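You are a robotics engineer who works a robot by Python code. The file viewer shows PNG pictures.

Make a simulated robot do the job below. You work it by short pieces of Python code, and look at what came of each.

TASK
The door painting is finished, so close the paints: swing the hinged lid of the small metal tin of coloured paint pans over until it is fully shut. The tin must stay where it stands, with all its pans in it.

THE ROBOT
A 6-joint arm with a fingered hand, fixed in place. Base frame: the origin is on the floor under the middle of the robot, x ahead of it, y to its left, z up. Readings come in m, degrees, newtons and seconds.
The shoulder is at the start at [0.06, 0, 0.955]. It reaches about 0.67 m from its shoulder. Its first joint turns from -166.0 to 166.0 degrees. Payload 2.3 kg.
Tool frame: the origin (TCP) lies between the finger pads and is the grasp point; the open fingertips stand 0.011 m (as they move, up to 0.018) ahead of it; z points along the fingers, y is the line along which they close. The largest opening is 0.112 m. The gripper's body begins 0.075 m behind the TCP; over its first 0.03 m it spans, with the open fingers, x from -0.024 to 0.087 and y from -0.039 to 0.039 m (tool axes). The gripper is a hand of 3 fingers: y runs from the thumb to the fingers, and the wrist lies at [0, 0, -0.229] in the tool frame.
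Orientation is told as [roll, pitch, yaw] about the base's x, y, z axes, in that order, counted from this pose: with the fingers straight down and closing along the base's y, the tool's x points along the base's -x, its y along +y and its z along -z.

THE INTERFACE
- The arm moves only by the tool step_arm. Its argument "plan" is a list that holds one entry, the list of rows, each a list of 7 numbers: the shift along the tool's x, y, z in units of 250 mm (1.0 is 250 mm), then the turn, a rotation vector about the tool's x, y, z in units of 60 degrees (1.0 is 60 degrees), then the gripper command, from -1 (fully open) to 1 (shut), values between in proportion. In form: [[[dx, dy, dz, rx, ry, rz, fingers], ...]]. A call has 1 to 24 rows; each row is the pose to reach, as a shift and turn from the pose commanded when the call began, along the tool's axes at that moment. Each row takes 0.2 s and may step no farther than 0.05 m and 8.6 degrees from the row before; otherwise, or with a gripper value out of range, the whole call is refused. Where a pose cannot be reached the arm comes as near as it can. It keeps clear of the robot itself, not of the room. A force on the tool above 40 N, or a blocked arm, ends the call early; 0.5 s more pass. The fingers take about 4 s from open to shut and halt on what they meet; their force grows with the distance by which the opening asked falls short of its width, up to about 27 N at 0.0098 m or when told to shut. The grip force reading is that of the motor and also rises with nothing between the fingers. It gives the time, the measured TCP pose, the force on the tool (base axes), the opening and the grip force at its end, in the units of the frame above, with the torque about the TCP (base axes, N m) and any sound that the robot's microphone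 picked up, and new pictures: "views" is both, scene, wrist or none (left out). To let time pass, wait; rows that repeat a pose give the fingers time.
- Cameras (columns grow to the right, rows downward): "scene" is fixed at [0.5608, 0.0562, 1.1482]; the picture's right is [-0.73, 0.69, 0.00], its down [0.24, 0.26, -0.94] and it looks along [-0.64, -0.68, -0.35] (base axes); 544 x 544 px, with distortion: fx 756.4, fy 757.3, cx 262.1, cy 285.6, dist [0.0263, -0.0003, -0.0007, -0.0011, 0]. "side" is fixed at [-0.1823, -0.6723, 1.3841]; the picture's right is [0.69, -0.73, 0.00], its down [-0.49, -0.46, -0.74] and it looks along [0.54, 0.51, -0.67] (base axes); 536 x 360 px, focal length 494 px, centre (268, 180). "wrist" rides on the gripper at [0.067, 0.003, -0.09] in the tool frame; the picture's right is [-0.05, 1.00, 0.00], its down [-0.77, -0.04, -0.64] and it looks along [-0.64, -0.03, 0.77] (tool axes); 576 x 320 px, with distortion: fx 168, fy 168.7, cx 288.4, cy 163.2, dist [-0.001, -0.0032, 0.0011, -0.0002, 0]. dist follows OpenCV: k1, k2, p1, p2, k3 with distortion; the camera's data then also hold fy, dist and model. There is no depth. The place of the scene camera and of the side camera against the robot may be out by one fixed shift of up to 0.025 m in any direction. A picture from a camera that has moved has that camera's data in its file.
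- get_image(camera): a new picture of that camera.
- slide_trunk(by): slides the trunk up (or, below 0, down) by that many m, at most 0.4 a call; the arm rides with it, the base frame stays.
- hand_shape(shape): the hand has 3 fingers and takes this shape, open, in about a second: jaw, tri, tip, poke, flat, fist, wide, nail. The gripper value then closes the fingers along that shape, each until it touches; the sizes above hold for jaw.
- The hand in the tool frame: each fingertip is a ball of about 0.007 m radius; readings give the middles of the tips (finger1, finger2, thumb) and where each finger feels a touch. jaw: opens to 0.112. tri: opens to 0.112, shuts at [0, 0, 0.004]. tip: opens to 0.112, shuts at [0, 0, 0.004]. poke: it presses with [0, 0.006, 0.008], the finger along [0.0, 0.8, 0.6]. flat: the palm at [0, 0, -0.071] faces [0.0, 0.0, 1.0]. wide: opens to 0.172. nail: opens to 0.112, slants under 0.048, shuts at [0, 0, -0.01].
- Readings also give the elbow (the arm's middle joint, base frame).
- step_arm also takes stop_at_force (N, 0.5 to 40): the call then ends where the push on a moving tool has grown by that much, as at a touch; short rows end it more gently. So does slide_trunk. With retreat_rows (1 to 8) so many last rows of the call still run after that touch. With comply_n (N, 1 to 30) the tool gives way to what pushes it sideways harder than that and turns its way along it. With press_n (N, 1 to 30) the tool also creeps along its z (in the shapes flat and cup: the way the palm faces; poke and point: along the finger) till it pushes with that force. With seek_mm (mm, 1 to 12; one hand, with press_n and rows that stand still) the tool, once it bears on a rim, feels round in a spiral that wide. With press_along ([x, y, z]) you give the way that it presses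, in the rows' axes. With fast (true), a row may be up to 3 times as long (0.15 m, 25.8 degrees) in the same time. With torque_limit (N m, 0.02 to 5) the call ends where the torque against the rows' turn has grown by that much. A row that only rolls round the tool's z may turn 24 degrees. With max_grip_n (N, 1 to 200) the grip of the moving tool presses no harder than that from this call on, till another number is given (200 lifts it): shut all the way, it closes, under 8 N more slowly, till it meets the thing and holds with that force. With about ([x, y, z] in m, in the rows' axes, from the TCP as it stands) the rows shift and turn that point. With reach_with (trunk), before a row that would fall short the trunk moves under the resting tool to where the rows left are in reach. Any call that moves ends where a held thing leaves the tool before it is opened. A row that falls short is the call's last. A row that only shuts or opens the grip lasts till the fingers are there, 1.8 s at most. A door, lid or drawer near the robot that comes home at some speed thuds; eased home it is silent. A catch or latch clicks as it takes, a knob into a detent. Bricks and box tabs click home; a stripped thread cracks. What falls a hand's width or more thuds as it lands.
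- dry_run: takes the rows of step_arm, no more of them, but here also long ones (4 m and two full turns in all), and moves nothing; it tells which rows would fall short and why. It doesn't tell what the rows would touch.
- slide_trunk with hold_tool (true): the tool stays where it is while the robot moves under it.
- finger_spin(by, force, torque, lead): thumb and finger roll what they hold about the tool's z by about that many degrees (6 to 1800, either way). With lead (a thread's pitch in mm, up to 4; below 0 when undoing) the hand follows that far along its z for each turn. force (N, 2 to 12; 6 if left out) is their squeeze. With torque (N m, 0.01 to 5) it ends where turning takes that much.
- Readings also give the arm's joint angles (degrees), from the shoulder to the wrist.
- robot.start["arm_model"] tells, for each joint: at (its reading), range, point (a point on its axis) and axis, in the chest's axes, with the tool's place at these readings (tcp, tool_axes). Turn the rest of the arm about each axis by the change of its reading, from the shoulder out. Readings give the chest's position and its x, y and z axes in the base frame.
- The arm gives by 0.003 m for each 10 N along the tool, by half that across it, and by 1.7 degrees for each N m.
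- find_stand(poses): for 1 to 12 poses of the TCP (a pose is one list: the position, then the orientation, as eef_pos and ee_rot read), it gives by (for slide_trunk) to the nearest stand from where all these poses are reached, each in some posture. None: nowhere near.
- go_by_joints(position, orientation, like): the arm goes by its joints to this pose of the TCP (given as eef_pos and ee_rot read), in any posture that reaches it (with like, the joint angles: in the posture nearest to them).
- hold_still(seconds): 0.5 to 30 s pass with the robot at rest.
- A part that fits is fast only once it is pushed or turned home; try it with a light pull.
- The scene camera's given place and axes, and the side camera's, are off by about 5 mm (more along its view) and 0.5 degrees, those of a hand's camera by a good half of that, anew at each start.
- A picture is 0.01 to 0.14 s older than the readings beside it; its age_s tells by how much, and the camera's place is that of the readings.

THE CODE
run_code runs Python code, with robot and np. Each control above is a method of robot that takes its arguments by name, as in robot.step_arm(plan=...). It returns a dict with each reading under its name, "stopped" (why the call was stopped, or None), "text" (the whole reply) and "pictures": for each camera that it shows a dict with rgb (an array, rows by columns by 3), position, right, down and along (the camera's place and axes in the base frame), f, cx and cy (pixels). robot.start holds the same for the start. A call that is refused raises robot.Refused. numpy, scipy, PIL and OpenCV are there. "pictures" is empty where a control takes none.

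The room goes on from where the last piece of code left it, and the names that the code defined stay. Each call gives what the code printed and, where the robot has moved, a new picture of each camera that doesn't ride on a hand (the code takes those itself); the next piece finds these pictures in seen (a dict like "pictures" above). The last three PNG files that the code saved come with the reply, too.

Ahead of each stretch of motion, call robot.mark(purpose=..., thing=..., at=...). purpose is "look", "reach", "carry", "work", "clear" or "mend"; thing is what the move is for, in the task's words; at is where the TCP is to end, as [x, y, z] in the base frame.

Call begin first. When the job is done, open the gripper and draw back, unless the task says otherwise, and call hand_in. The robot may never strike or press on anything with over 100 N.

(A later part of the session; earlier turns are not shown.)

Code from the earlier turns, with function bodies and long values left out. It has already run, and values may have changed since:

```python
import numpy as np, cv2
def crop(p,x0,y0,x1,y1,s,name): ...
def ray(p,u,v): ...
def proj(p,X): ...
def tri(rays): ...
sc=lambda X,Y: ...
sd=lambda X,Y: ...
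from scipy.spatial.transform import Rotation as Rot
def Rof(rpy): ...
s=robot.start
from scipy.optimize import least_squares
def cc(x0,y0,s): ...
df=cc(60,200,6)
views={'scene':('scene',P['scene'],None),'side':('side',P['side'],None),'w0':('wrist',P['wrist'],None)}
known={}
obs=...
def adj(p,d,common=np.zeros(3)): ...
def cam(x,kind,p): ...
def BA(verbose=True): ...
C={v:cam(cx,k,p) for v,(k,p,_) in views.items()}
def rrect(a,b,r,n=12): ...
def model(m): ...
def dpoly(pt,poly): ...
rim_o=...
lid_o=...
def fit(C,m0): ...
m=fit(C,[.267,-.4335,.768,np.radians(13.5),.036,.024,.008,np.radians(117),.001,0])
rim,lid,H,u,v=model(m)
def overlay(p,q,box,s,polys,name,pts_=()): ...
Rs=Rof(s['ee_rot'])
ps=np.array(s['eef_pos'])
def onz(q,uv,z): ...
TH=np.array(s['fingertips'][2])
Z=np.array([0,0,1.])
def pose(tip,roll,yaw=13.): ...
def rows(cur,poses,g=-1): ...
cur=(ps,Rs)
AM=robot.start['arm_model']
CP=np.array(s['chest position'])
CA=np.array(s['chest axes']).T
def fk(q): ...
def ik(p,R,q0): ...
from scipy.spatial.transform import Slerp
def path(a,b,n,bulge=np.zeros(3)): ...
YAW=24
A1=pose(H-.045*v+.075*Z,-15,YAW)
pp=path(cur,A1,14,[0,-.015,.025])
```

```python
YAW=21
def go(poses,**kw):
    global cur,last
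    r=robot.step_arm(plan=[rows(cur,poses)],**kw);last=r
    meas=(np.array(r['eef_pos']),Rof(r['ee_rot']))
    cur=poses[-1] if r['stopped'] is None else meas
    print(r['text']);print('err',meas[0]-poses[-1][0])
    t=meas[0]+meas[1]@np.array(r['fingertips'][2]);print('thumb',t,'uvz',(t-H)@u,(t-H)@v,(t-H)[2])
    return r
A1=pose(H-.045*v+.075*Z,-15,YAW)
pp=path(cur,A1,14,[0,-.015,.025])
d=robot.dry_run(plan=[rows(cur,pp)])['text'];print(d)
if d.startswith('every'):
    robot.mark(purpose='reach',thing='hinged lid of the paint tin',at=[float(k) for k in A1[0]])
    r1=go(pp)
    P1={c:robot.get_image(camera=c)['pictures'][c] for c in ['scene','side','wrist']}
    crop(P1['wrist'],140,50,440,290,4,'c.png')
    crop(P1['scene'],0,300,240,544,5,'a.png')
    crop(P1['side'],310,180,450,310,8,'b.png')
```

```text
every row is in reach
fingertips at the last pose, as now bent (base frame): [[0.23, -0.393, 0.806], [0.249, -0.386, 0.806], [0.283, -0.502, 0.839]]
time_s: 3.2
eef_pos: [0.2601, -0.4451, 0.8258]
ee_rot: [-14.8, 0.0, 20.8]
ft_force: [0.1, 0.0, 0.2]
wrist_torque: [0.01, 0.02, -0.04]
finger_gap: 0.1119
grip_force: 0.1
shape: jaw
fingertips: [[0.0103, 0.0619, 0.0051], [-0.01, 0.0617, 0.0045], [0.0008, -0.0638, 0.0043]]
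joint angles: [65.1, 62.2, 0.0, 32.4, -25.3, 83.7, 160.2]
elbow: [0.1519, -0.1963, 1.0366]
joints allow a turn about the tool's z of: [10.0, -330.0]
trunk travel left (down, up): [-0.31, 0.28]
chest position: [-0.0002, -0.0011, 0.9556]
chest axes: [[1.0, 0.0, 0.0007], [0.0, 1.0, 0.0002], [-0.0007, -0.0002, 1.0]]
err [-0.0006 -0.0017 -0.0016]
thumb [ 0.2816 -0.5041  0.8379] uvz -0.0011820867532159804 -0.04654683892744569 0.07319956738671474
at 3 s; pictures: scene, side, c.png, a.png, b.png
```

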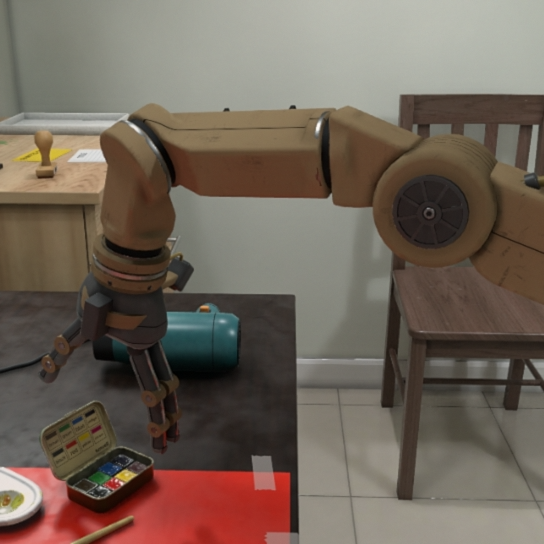

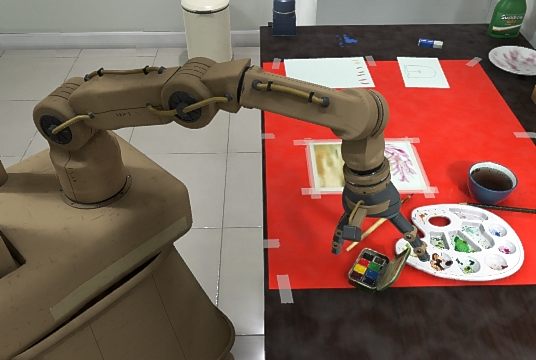

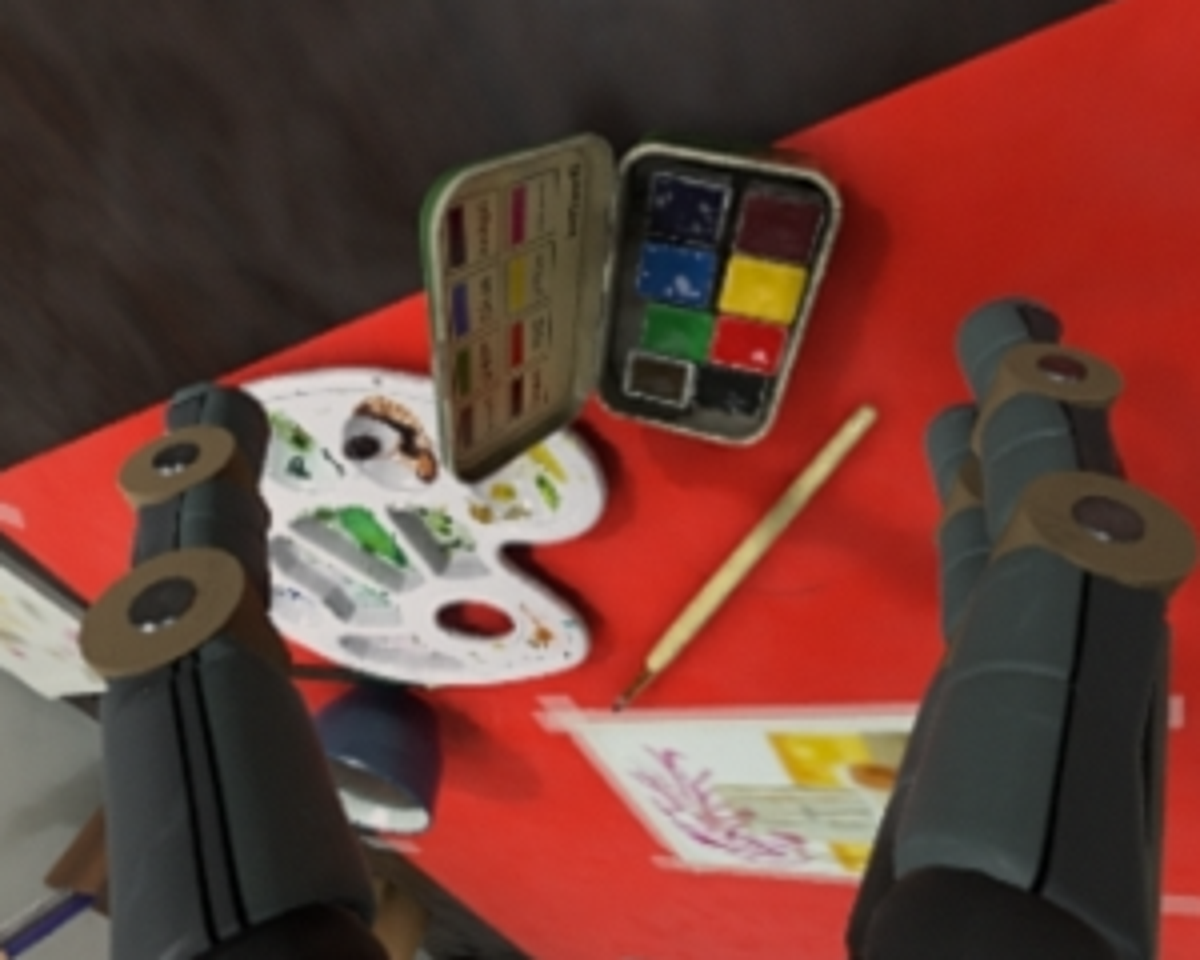

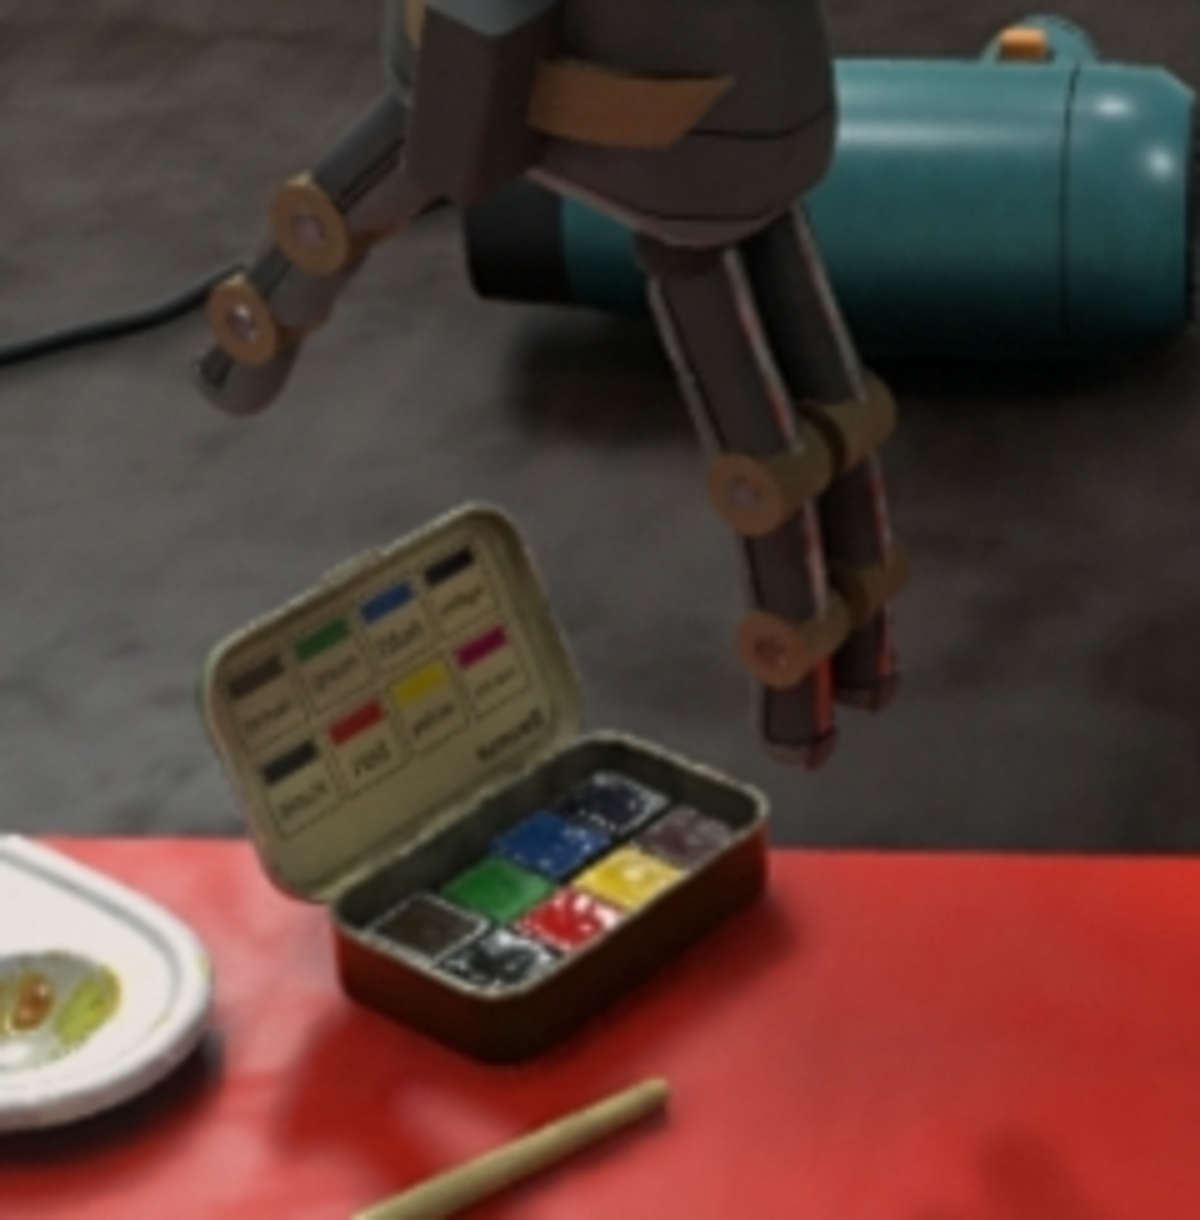

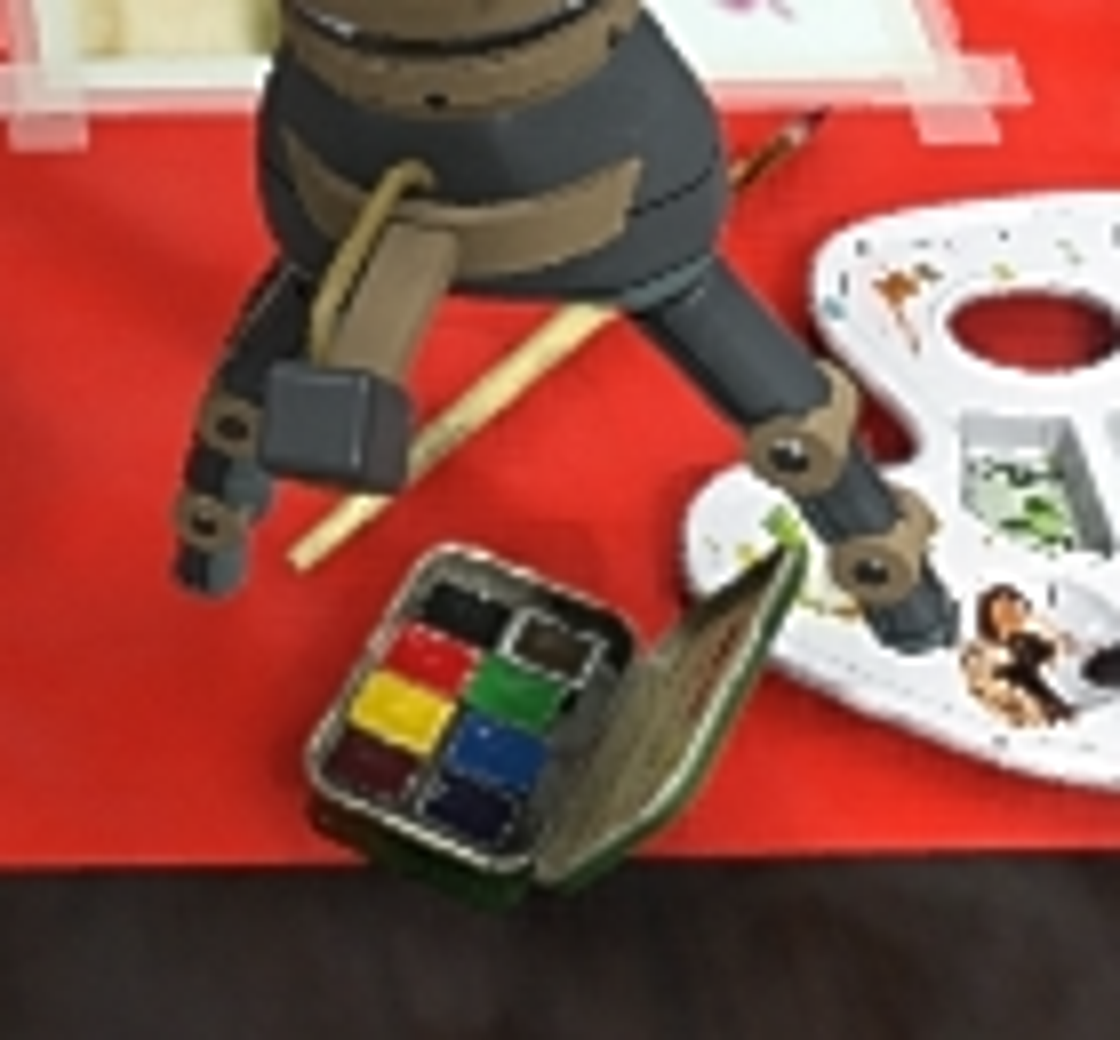

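```python
w1=cc(140,50,4);s1=cc(0,300,5);d1=cc(310,180,8)
views['w1']=('wrist',P1['wrist'],None)
for k,a in {'yellow':(763,290),'blue':(677,276),'red':(748,346),'green':(677,334),'brush':(868,412),'brown':(661,380),'indigo':(687,209),'crimson':(778,225)}.items(): obs.append(('w1',k,w1(*a),0.7))
for n,t in zip(['f1b','f2b','thb'],r1['fingertips']): known[n]=np.array(r1['eef_pos'])+Rof(r1['ee_rot'])@np.array(t)
obs+=[('scene','thb',s1(241,374),1.),('scene','f2b',s1(796,733),1.),('scene','f1b',s1(862,676),1.),('side','thb',d1(912,615),1.),('side','f1b',d1(208,563),1.),('w1','f1b',w1(1006,340),2.5),('w1','thb',w1(218,425),2.5)]
cx,X=BA()
C={vw:cam(cx,k,p) for vw,(k,p,_) in views.items()}
rim_o['w1']=[w1(*a) for a in [(650,150),(720,159),(790,171),(828,188),(836,215),(815,290),(790,365),(768,425),(740,440),(680,427),(620,411),(625,165)]]
lid_o['w1']=[w1(*a) for a in [(590,139),(520,157),(465,176),(440,205),(435,260),(440,350),(447,440),(465,478),(520,450),(570,420)]]
m=fit(C,m)
rim,lid,H,u,v=model(m);print(H,u,v,lid[:,2].max())
tips=[known[k] for k in ['f1b','f2b','thb']]
overlay(P1['wrist'],C['w1'],(170,70,410,200),5,[rim,lid],'c.png',tips)
overlay(P1['scene'],C['scene'],(0,330,200,530),5,[rim,lid],'a.png',tips)
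nn=-np.sin(m[7])*v+np.cos(m[7])*Z
overlay(P1['side'],C['side'],(320,220,440,300),10,[rim,lid,lid+.005*nn],'b.png',tips)
```

```text
cost 14.52965465808068 [-0.0039  0.0145  0.0042 -0.0037 -0.0006  0.001  -0.0022  0.0006 -0.004
 -0.0046 -0.0004  0.0022 -0.0009 -0.005  -0.0007 -0.0018 -0.0016  0.0033
 -0.0019  0.001  -0.0021]
blue [ 0.2626 -0.4434  0.7622] [0.0006 0.0007 0.0008]
brown [ 0.2916 -0.4361  0.7624] [0.0006 0.0008 0.0008]
brush [ 0.2804 -0.3821  0.7534] [0.0006 0.0007 0.0008]
crimson [ 0.2436 -0.4281  0.7623] [0.0006 0.0007 0.0008]
green [ 0.2767 -0.4377  0.7621] [0.0006 0.0007 0.0008]
indigo [ 0.248  -0.4469  0.7616] [0.0006 0.0007 0.0008]
lidL [ 0.3088 -0.4705  0.8068] [0.0017 0.0021 0.0018]
lidR [ 0.2434 -0.4854  0.8042] [0.0018 0.0019 0.0018]
red [ 0.2726 -0.4209  0.7622] [0.0006 0.0007 0.0008]
rimBL [ 0.3038 -0.4453  0.7655] [0.0019 0.0026 0.0023]
rimBR [ 0.239  -0.4613  0.7657] [0.002  0.0024 0.0023]
rimFL [ 0.2958 -0.4076  0.7651] [0.0019 0.0026 0.0024]
rimFR [ 0.231  -0.4219  0.7669] [0.0021 0.0024 0.0023]
yellow [ 0.2581 -0.4243  0.7622] [0.0006 0.0007 0.0008]
[]
10.285566670189453 [ 0.2676 -0.4345  0.7654  0.2194  0.0351  0.0231  0.0093  2.022   0.0017
 -0.0015] [ 12.5705 115.8536]
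[ 0.273  -0.4587  0.7639] [0.976  0.2176 0.    ] [-0.2176  0.976   0.    ] 0.8077447196268382
at 3 s; pictures: c.png, a.png, b.png
```

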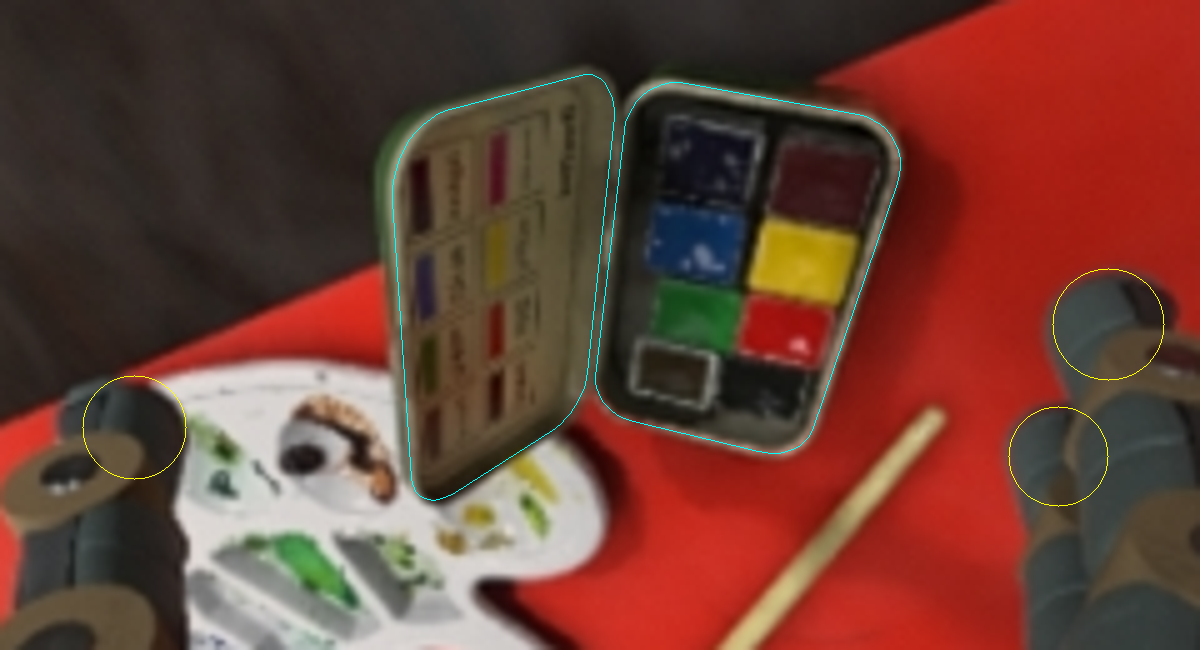

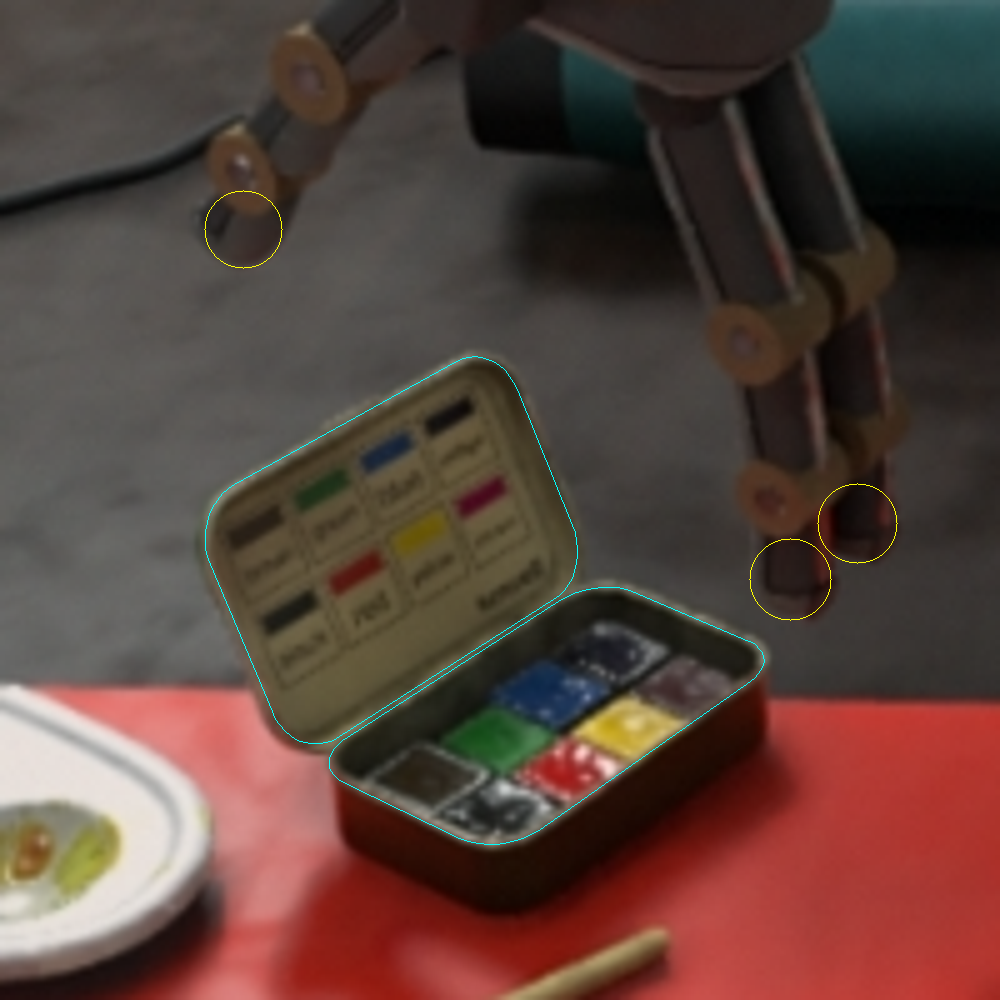

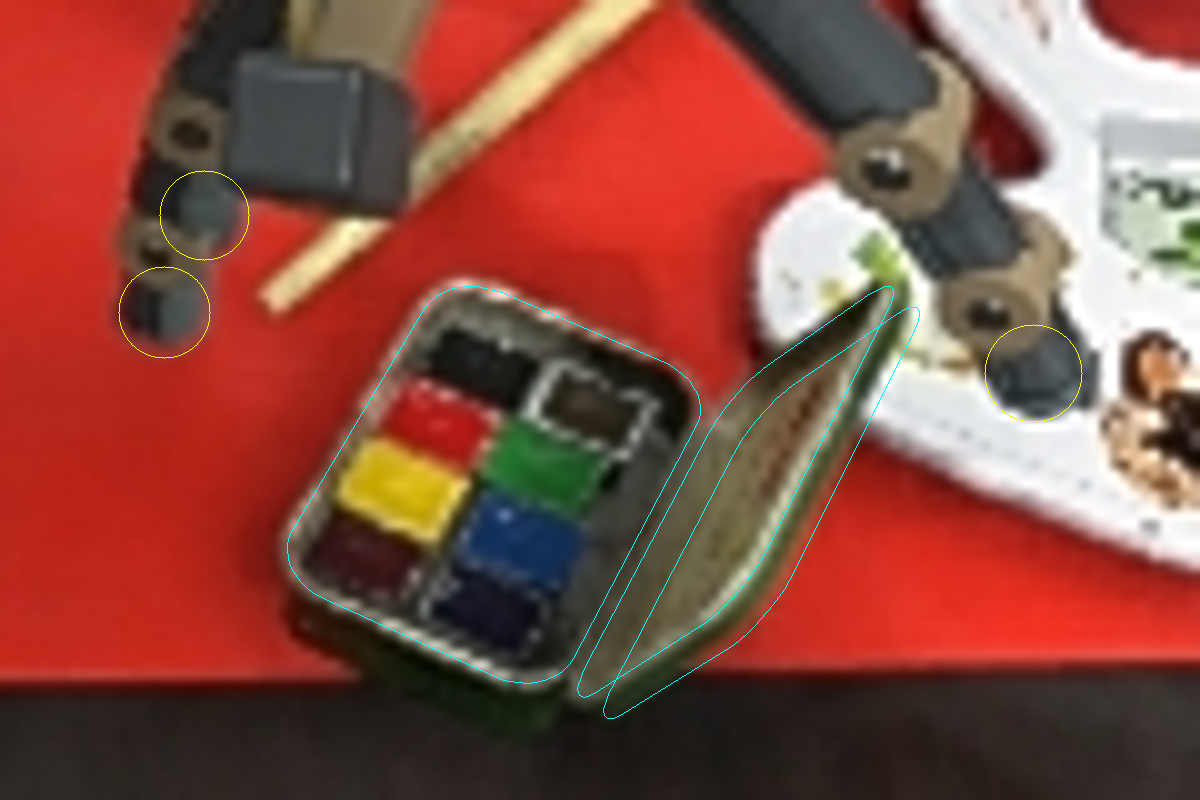

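```python
from scipy.interpolate import PchipInterpolator
def meas(): return (np.array(last['eef_pos']),Rof(last['ee_rot']))
def tp(vv,zz,roll): return pose(H+vv*v+zz*Z,roll,YAW)
def spline(keys,n):
    k=np.array(keys,float);sx=np.r_[0,np.cumsum(np.linalg.norm(np.diff(k[:,:2],axis=0),axis=1))]
    f=PchipInterpolator(sx/sx[-1],k)
    return [tp(*f(t)) for t in np.arange(1,n+1)/n]
def look():
    Q={c:robot.get_image(camera=c)['pictures'][c] for c in ['scene','side','wrist']}
    overlay(Q['wrist'],cam(cx,'wrist',Q['wrist']),(120,60,420,240),4,[rim],'c.png')
    overlay(Q['scene'],C['scene'],(10,370,210,544),5,[rim],'a.png')
    overlay(Q['side'],C['side'],(310,215,430,305),9,[rim],'b.png')
    return Q
cur=meas()
pa=path(cur,tp(-.041,.038,-14),5,[0,-.001,0])
pb=spline([(-.041,.038,-14),(-.035,.0383,-13.5),(-.022,.043,-11),(-.015,.044,-9.5)],8)
d=robot.dry_run(plan=[rows(cur,pa+pb)])['text'];print(d)
if d.startswith('every'):
    robot.mark(purpose='reach',thing='hinged lid of the paint tin',at=[float(k) for k in pa[-1][0]])
    r=go(pa)
    if r['stopped'] is None:
        robot.mark(purpose='work',thing='hinged lid of the paint tin',at=[float(k) for k in pb[-1][0]])
        r=go(pb,stop_at_force=4)
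    P2=look()
```

```text
every row is in reach
fingertips at the last pose, as now bent (base frame): [[0.224, -0.361, 0.787], [0.242, -0.353, 0.787], [0.277, -0.472, 0.809]]
time_s: 4.6
eef_pos: [0.2601, -0.4391, 0.7915]
ee_rot: [-14.4, 0.1, 20.9]
ft_force: [0.0, 0.3, -0.4]
wrist_torque: [0.0, -0.01, -0.02]
finger_gap: 0.1119
grip_force: 0.0
shape: jaw
fingertips: [[0.0103, 0.0619, 0.0051], [-0.01, 0.0617, 0.0045], [0.0008, -0.0638, 0.0043]]
joint angles: [64.9, 61.1, 0.0, 44.1, -21.1, 71.1, 165.1]
elbow: [0.1515, -0.1925, 1.0376]
joints allow a turn about the tool's z of: [0.0, -330.0]
trunk travel left (down, up): [-0.31, 0.28]
chest position: [-0.0002, -0.0011, 0.9556]
chest axes: [[1.0, 0.0, 0.0007], [0.0, 1.0, 0.0002], [-0.0007, -0.0002, 1.0]]
err [0.     0.0006 0.0009]
thumb [ 0.2818 -0.4981  0.8032] uvz 2.516112737342331e-05 -0.0403844977245997 0.039305749267348866
time_s: 6.5
eef_pos: [0.2545, -0.4134, 0.8028]
ee_rot: [-9.8, 0.3, 21.2]
ft_force: [-0.7, -1.1, 0.2]
wrist_torque: [0.0, 0.0, -0.04]
finger_gap: 0.1119
grip_force: 0.0
shape: jaw
fingertips: [[0.0103, 0.0619, 0.0051], [-0.01, 0.0617, 0.0045], [0.0001, -0.0645, 0.0031]]
joint angles: [64.2, 56.0, 0.0, 50.0, -22.4, 75.8, 163.7]
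elbow: [0.1506, -0.184, 1.0599]
joints allow a turn about the tool's z of: [0.0, -330.0]
trunk travel left (down, up): [-0.31, 0.28]
chest position: [-0.0002, -0.001, 0.9556]
chest axes: [[1.0, 0.0, 0.0007], [0.0, 1.0, 0.0001], [-0.0007, -0.0001, 1.0]]
err [0.0003 0.0002 0.0012]
thumb [ 0.2776 -0.4732  0.8107] uvz 0.001375115267845702 -0.015136733397197432 0.046827026809315164
at 7 s; pictures: scene, side, c.png, a.png, b.png
```

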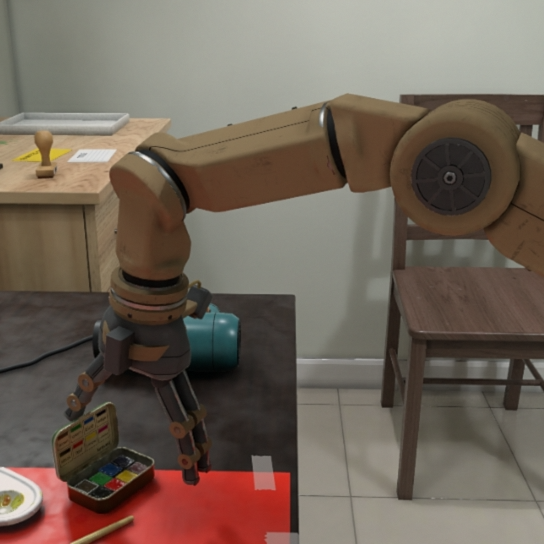

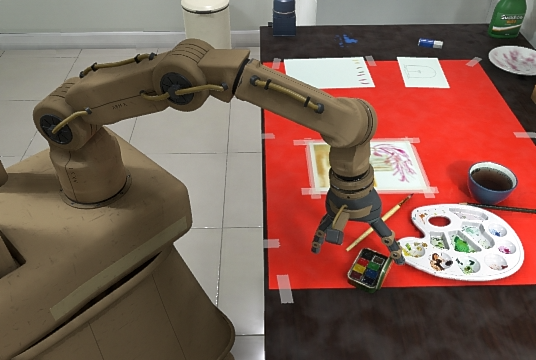

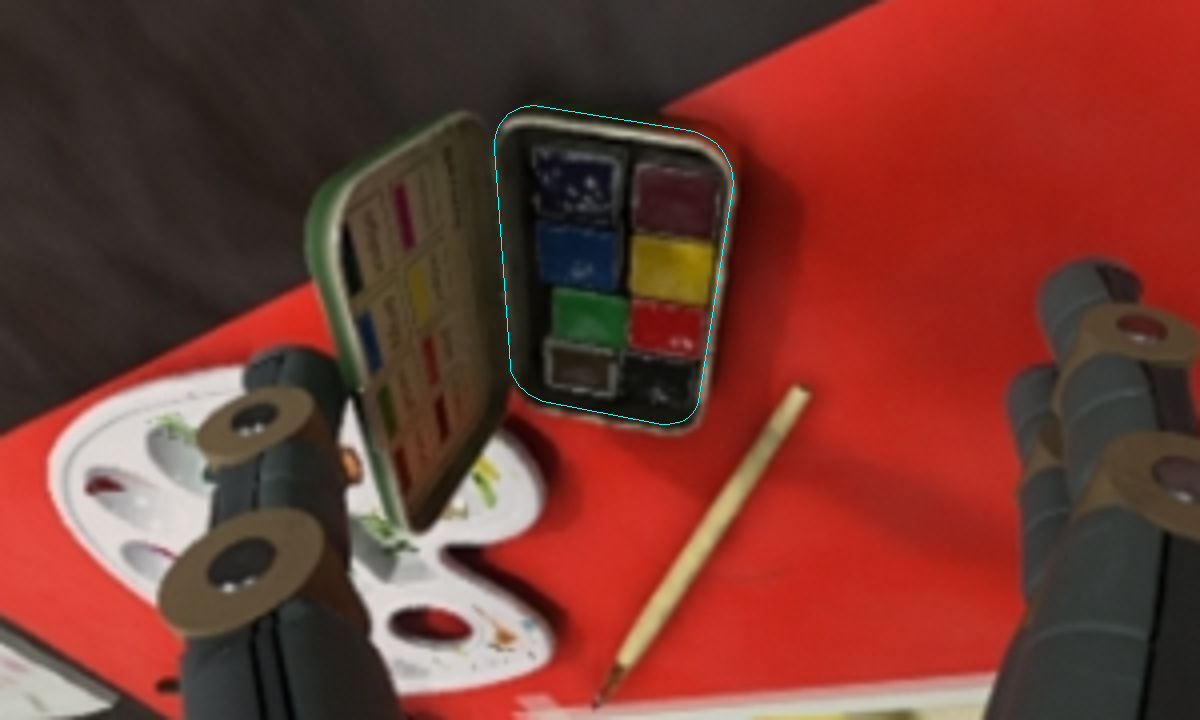

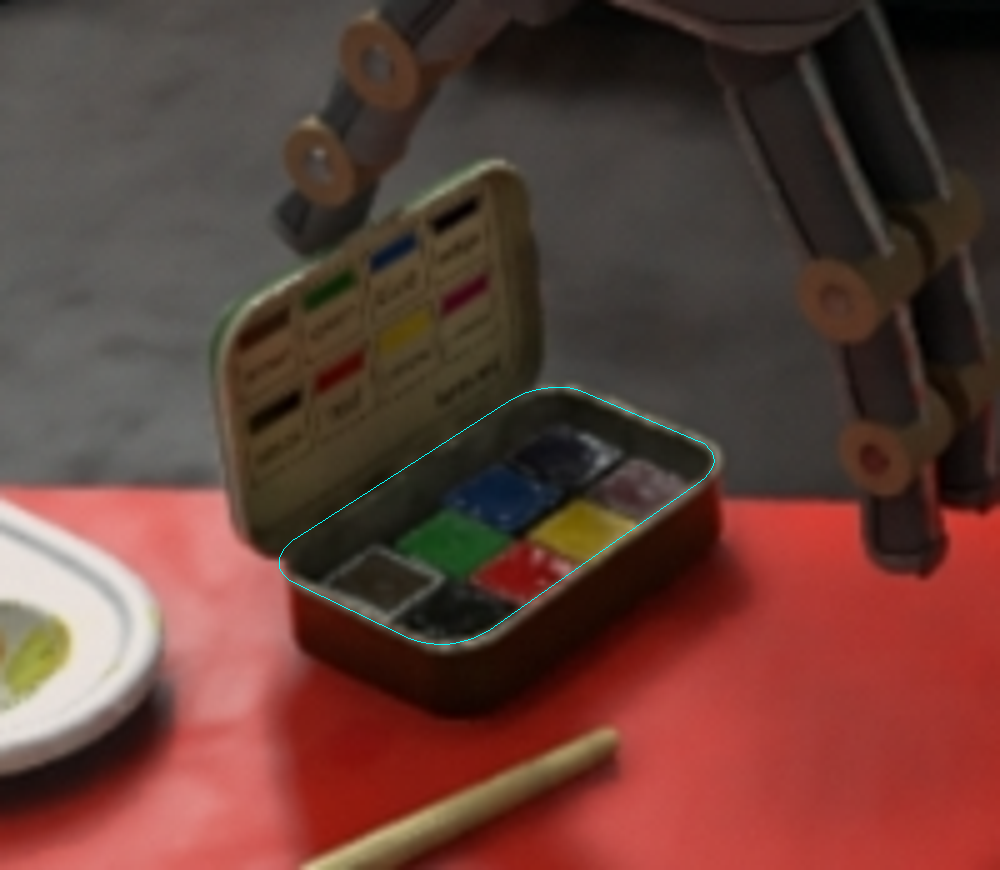

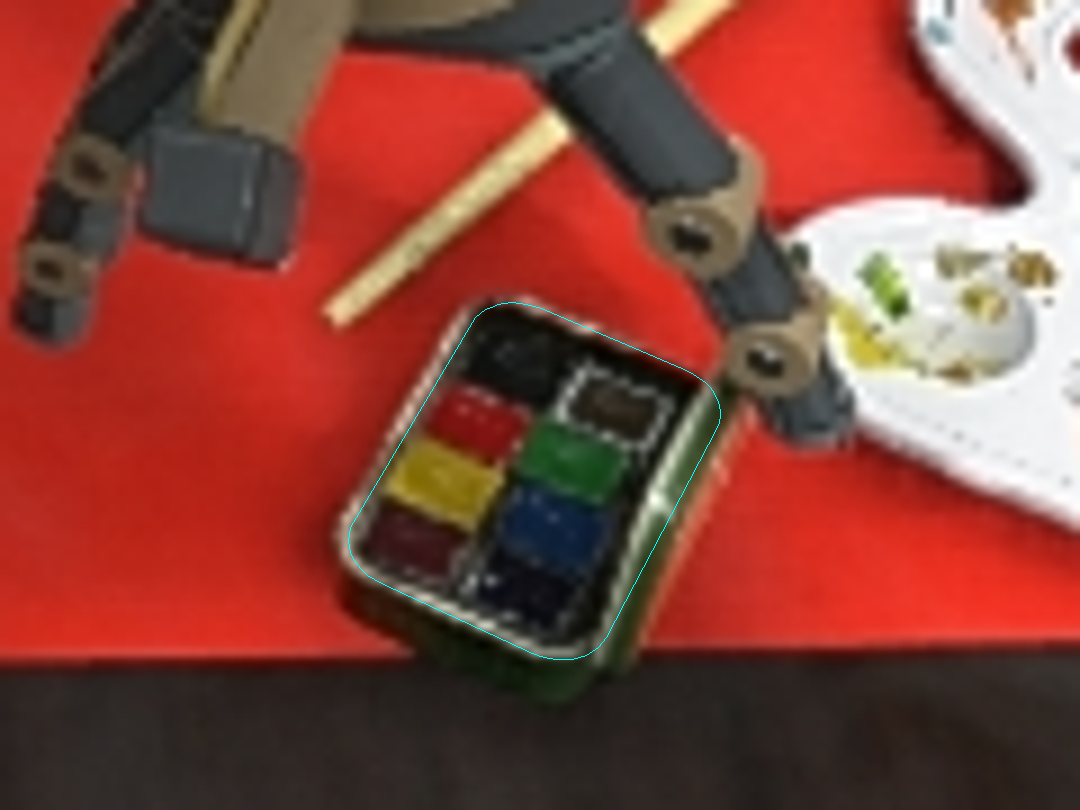

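```python
s2=cc(10,370,5);d2=cc(310,215,9);w2=cc(120,60,4)
C['w2']=cam(cx,'wrist',P2['wrist'])
ro={'scene':[s2(*a) for a in [(287,565),(340,603),(410,640),(445,649),(490,635),(600,555),(700,486),(718,460),(700,438),(630,408),(565,388)]],
'side':[d2(*a) for a in [(500,298),(470,310),(420,395),(370,478),(342,535),(365,577),(450,617),(540,655),(580,650),(580,322),(660,357)]],
'w2':[w2(*a) for a in [(530,115),(610,126),(690,139),(725,160),(733,200),(720,300),(705,400),(675,432),(600,421),(505,130)]]}
lo={'scene':[s2(*a) for a in [(222,360),(230,320),(280,285),(440,190),(490,165),(520,180),(533,260),(228,450),(238,520)]],
'side':[d2(*a) for a in [(700,395),(675,450),(625,560),(600,615)]],
'w2':[w2(*a) for a in [(460,117),(400,152),(350,190),(330,230),(338,290),(385,450),(412,525)]]}
def fit2(ro,lo,ang0):
    def mm(x):
        k=m.copy();k[[0,1,3,7]]=x;return k
    def res(x):
        rim_,lid_,*_=model(mm(x));r=[]
        for vw in ro: pr=proj(C[vw],rim_);r+=[dpoly(np.array(p),pr) for p in ro[vw]]
        for vw in lo: pl=proj(C[vw],lid_);r+=[dpoly(np.array(p),pl) for p in lo[vw]]
        return r
    r=least_squares(res,[m[0],m[1],m[3],np.radians(ang0)],x_scale=[.01,.01,.1,.1])
    print(r.cost,r.x[:2]-m[:2],np.degrees(r.x[2:]));return mm(r.x)
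m2=fit2(ro,lo,92)
fit2({k:ro[k] for k in ['scene','side']},{k:lo[k] for k in ['scene','side']},92)
rim2,lid2,H2,u2,v2=model(m2)
t=meas()[0]+meas()[1]@np.array(last['fingertips'][2]);a=m2[7]
print('thumb in lid',(t-H2)@u2,(t-H2)@(np.cos(a)*v2+np.sin(a)*Z),(t-H2)@(-np.sin(a)*v2+np.cos(a)*Z))
overlay(P2['wrist'],C['w2'],(120,60,420,240),4,[rim2,lid2],'c.png',[t])
overlay(P2['scene'],C['scene'],(10,370,210,544),5,[rim2,lid2],'a.png',[t])
```

```text
18.061524319830532 [0.0005 0.0015] [13.2196 94.391 ]
3.468693761083615 [-0.0001  0.0013] [12.6402 93.2649]
thumb in lid 9.034307005174793e-05 0.04795565880160438 0.0129028980503354
at 7 s; pictures: c.png, a.png
```

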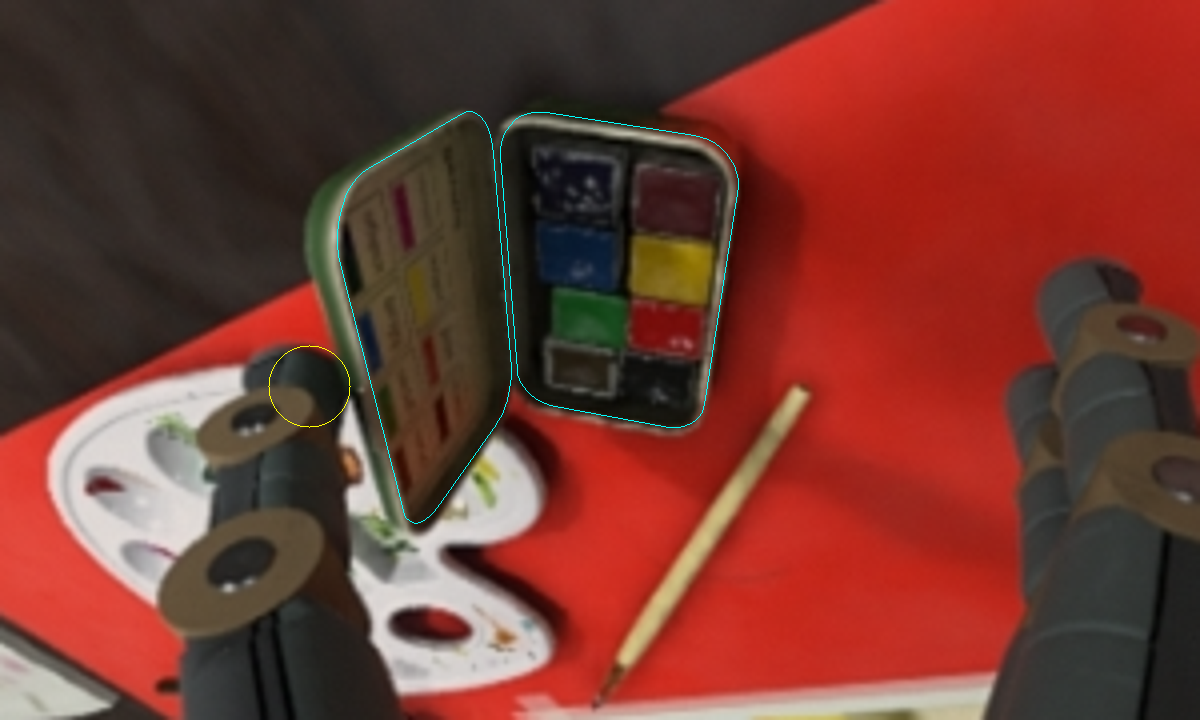

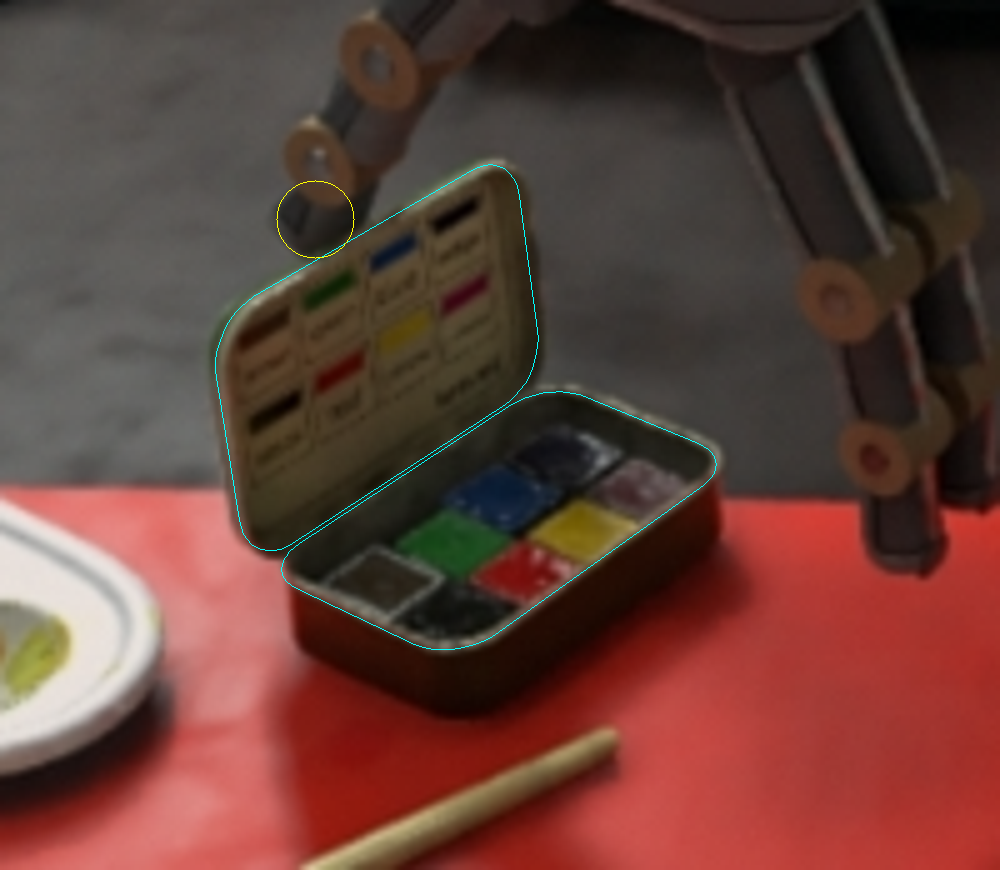

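```python
H0=H.copy();H=H0+np.array([0,.0014,0])
cur=meas()
t=cur[0]+cur[1]@TH;print((t-H)@v,(t-H)[2])
pc=spline([((t-H)@v,(t-H)[2],-9.8),(-.008,.0452,-8),(.0025,.0435,-5),(.0142,.040,-2),(.0255,.0317,1),(.033,.0215,3),(.0365,.0125,4)],15)+[tp(.037,.010,4),tp(.037,.008,4),tp(.037,.006,4)]
d=robot.dry_run(plan=[rows(cur,pc)])['text'];print(d)
if d.startswith('every'):
    robot.mark(purpose='work',thing='hinged lid of the paint tin',at=[float(k) for k in pc[-1][0]])
    r=go(pc,stop_at_force=6)
    P3=look()
```

```text
-0.01612918840187907 0.045529073698906686
every row is in reach
fingertips at the last pose, as now bent (base frame): [[0.212, -0.307, 0.778], [0.23, -0.3, 0.778], [0.266, -0.421, 0.771]]
time_s: 10.8
eef_pos: [0.2413, -0.3625, 0.7829]
ee_rot: [3.6, -0.3, 20.8]
ft_force: [-1.1, 0.4, 3.3]
wrist_torque: [-0.22, -0.06, 0.0]
finger_gap: 0.1119
grip_force: 0.1
shape: jaw
fingertips: [[0.0103, 0.0619, 0.0051], [-0.01, 0.0617, 0.0045], [-0.0001, -0.064, 0.004]]
touch: [-, -, [0.0005, -0.0655, 0.0094]]
joint angles: [63.5, 58.5, 0.0, 49.9, -25.8, 89.6, 159.2]
elbow: [0.1543, -0.1885, 1.0471]
joints allow a turn about the tool's z of: [10.0, -330.0]
trunk travel left (down, up): [-0.31, 0.28]
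chest position: [-0.0004, -0.0007, 0.9556]
chest axes: [[1.0, 0.0, 0.0009], [0.0, 1.0, -0.0003], [-0.0009, 0.0003, 1.0]]
heard: click
stopped in row 18: the force on the tool changed by as much as was asked; the commanded pose now lies on the row's line, as far along as the tool got
err [-0.0017 -0.0007  0.0043]
thumb [ 0.264  -0.4219  0.7749] uvz -0.0010458870059724668 0.03647220129106324 0.010992796860291532
at 11 s; pictures: scene, side, c.png, a.png, b.png
```

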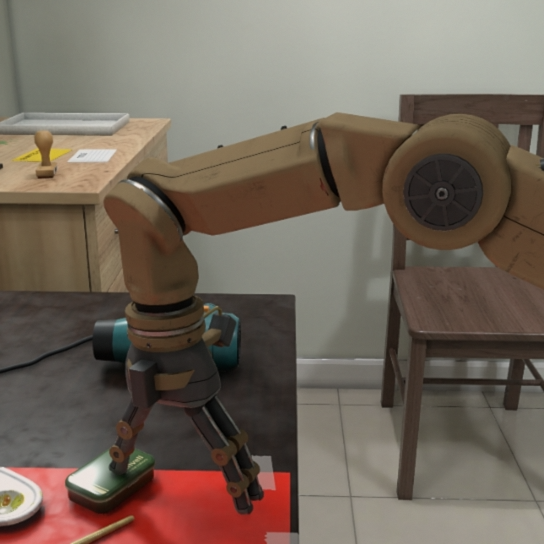

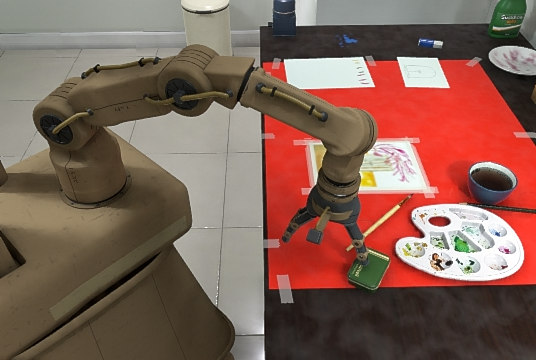

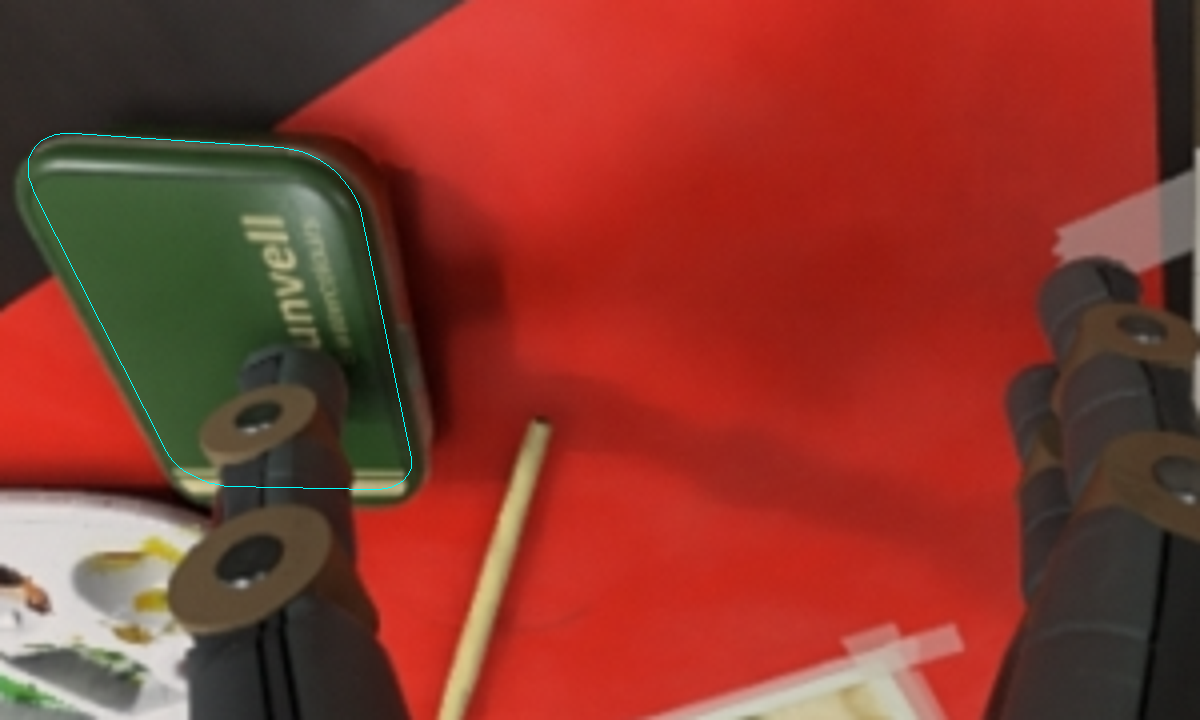

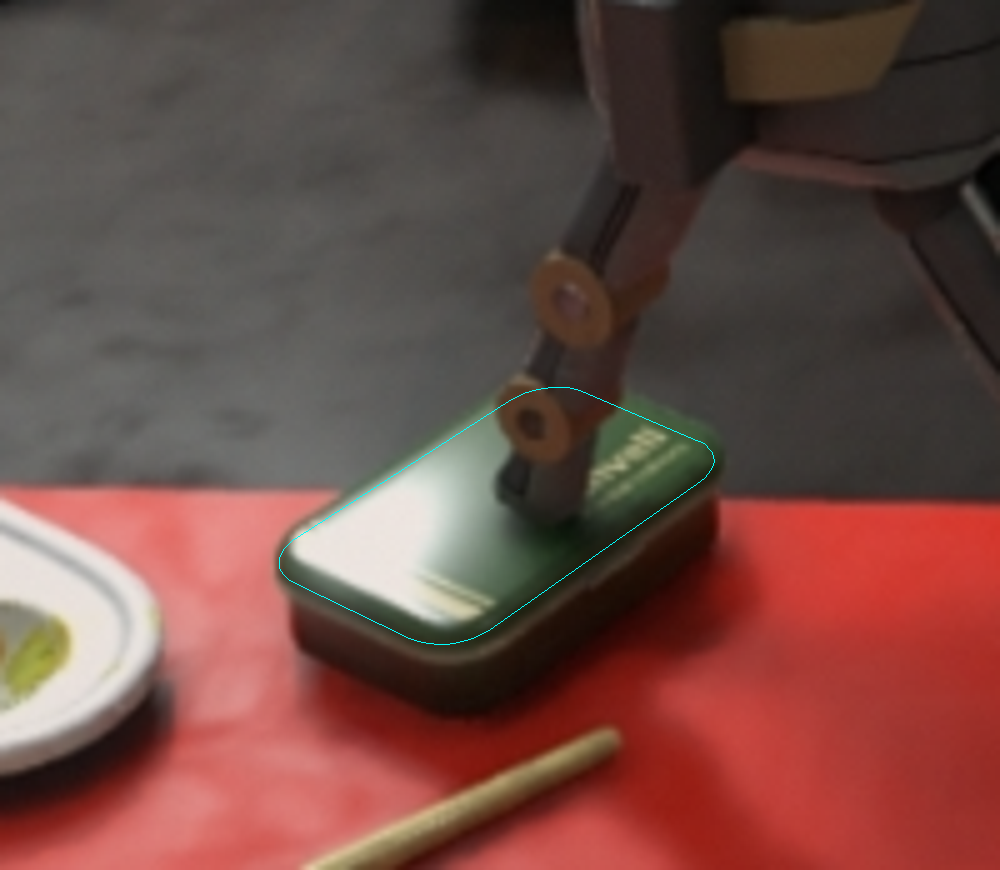

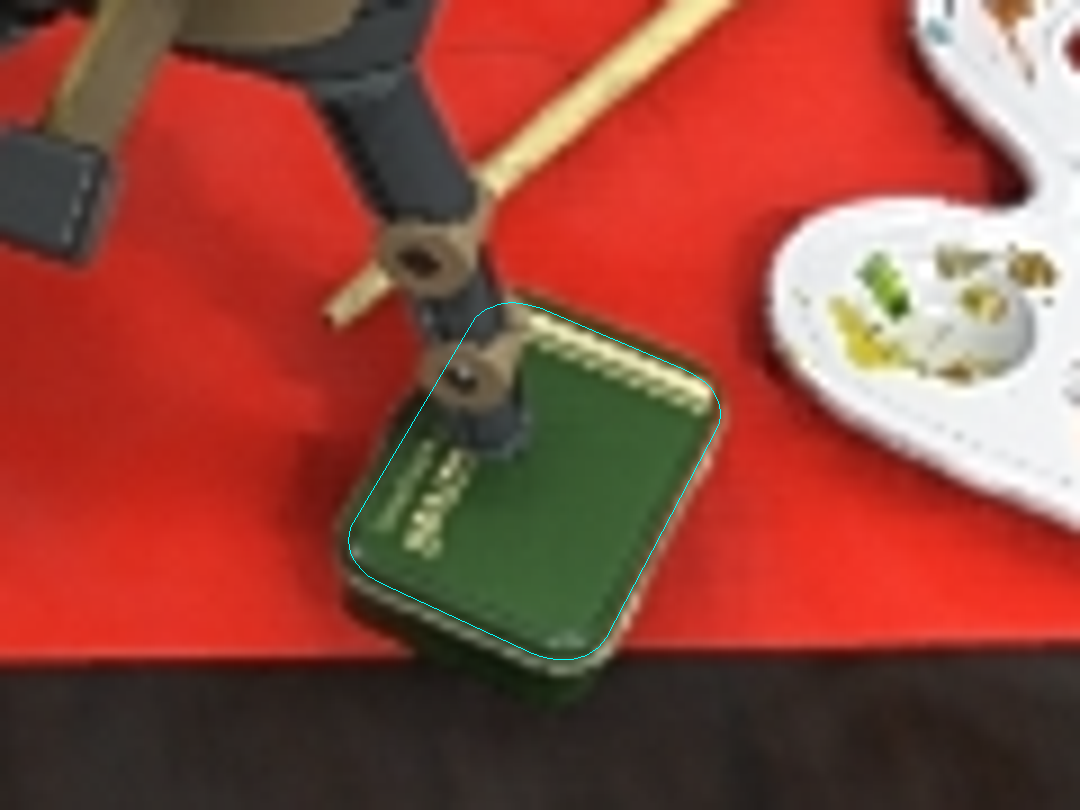

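```python
k=m.copy();k[1]+=.0013;k[7]=0
_,l0,*_=model(k)
k[7]=np.radians(3);_,l3,*_=model(k)
im=np.mean([robot.get_image(camera='scene')['pictures']['scene']['rgb'].astype(float) for _ in range(3)],0)
Q=dict(P3['scene']);Q['rgb']=(255*(im/255)**.55).astype(np.uint8)
overlay(Q,C['scene'],(55,435,165,525),10,[l0],'a.png')
crop(Q,55,435,165,525,10,'b.png')
```

```text
at 11 s; pictures: a.png, b.png
```

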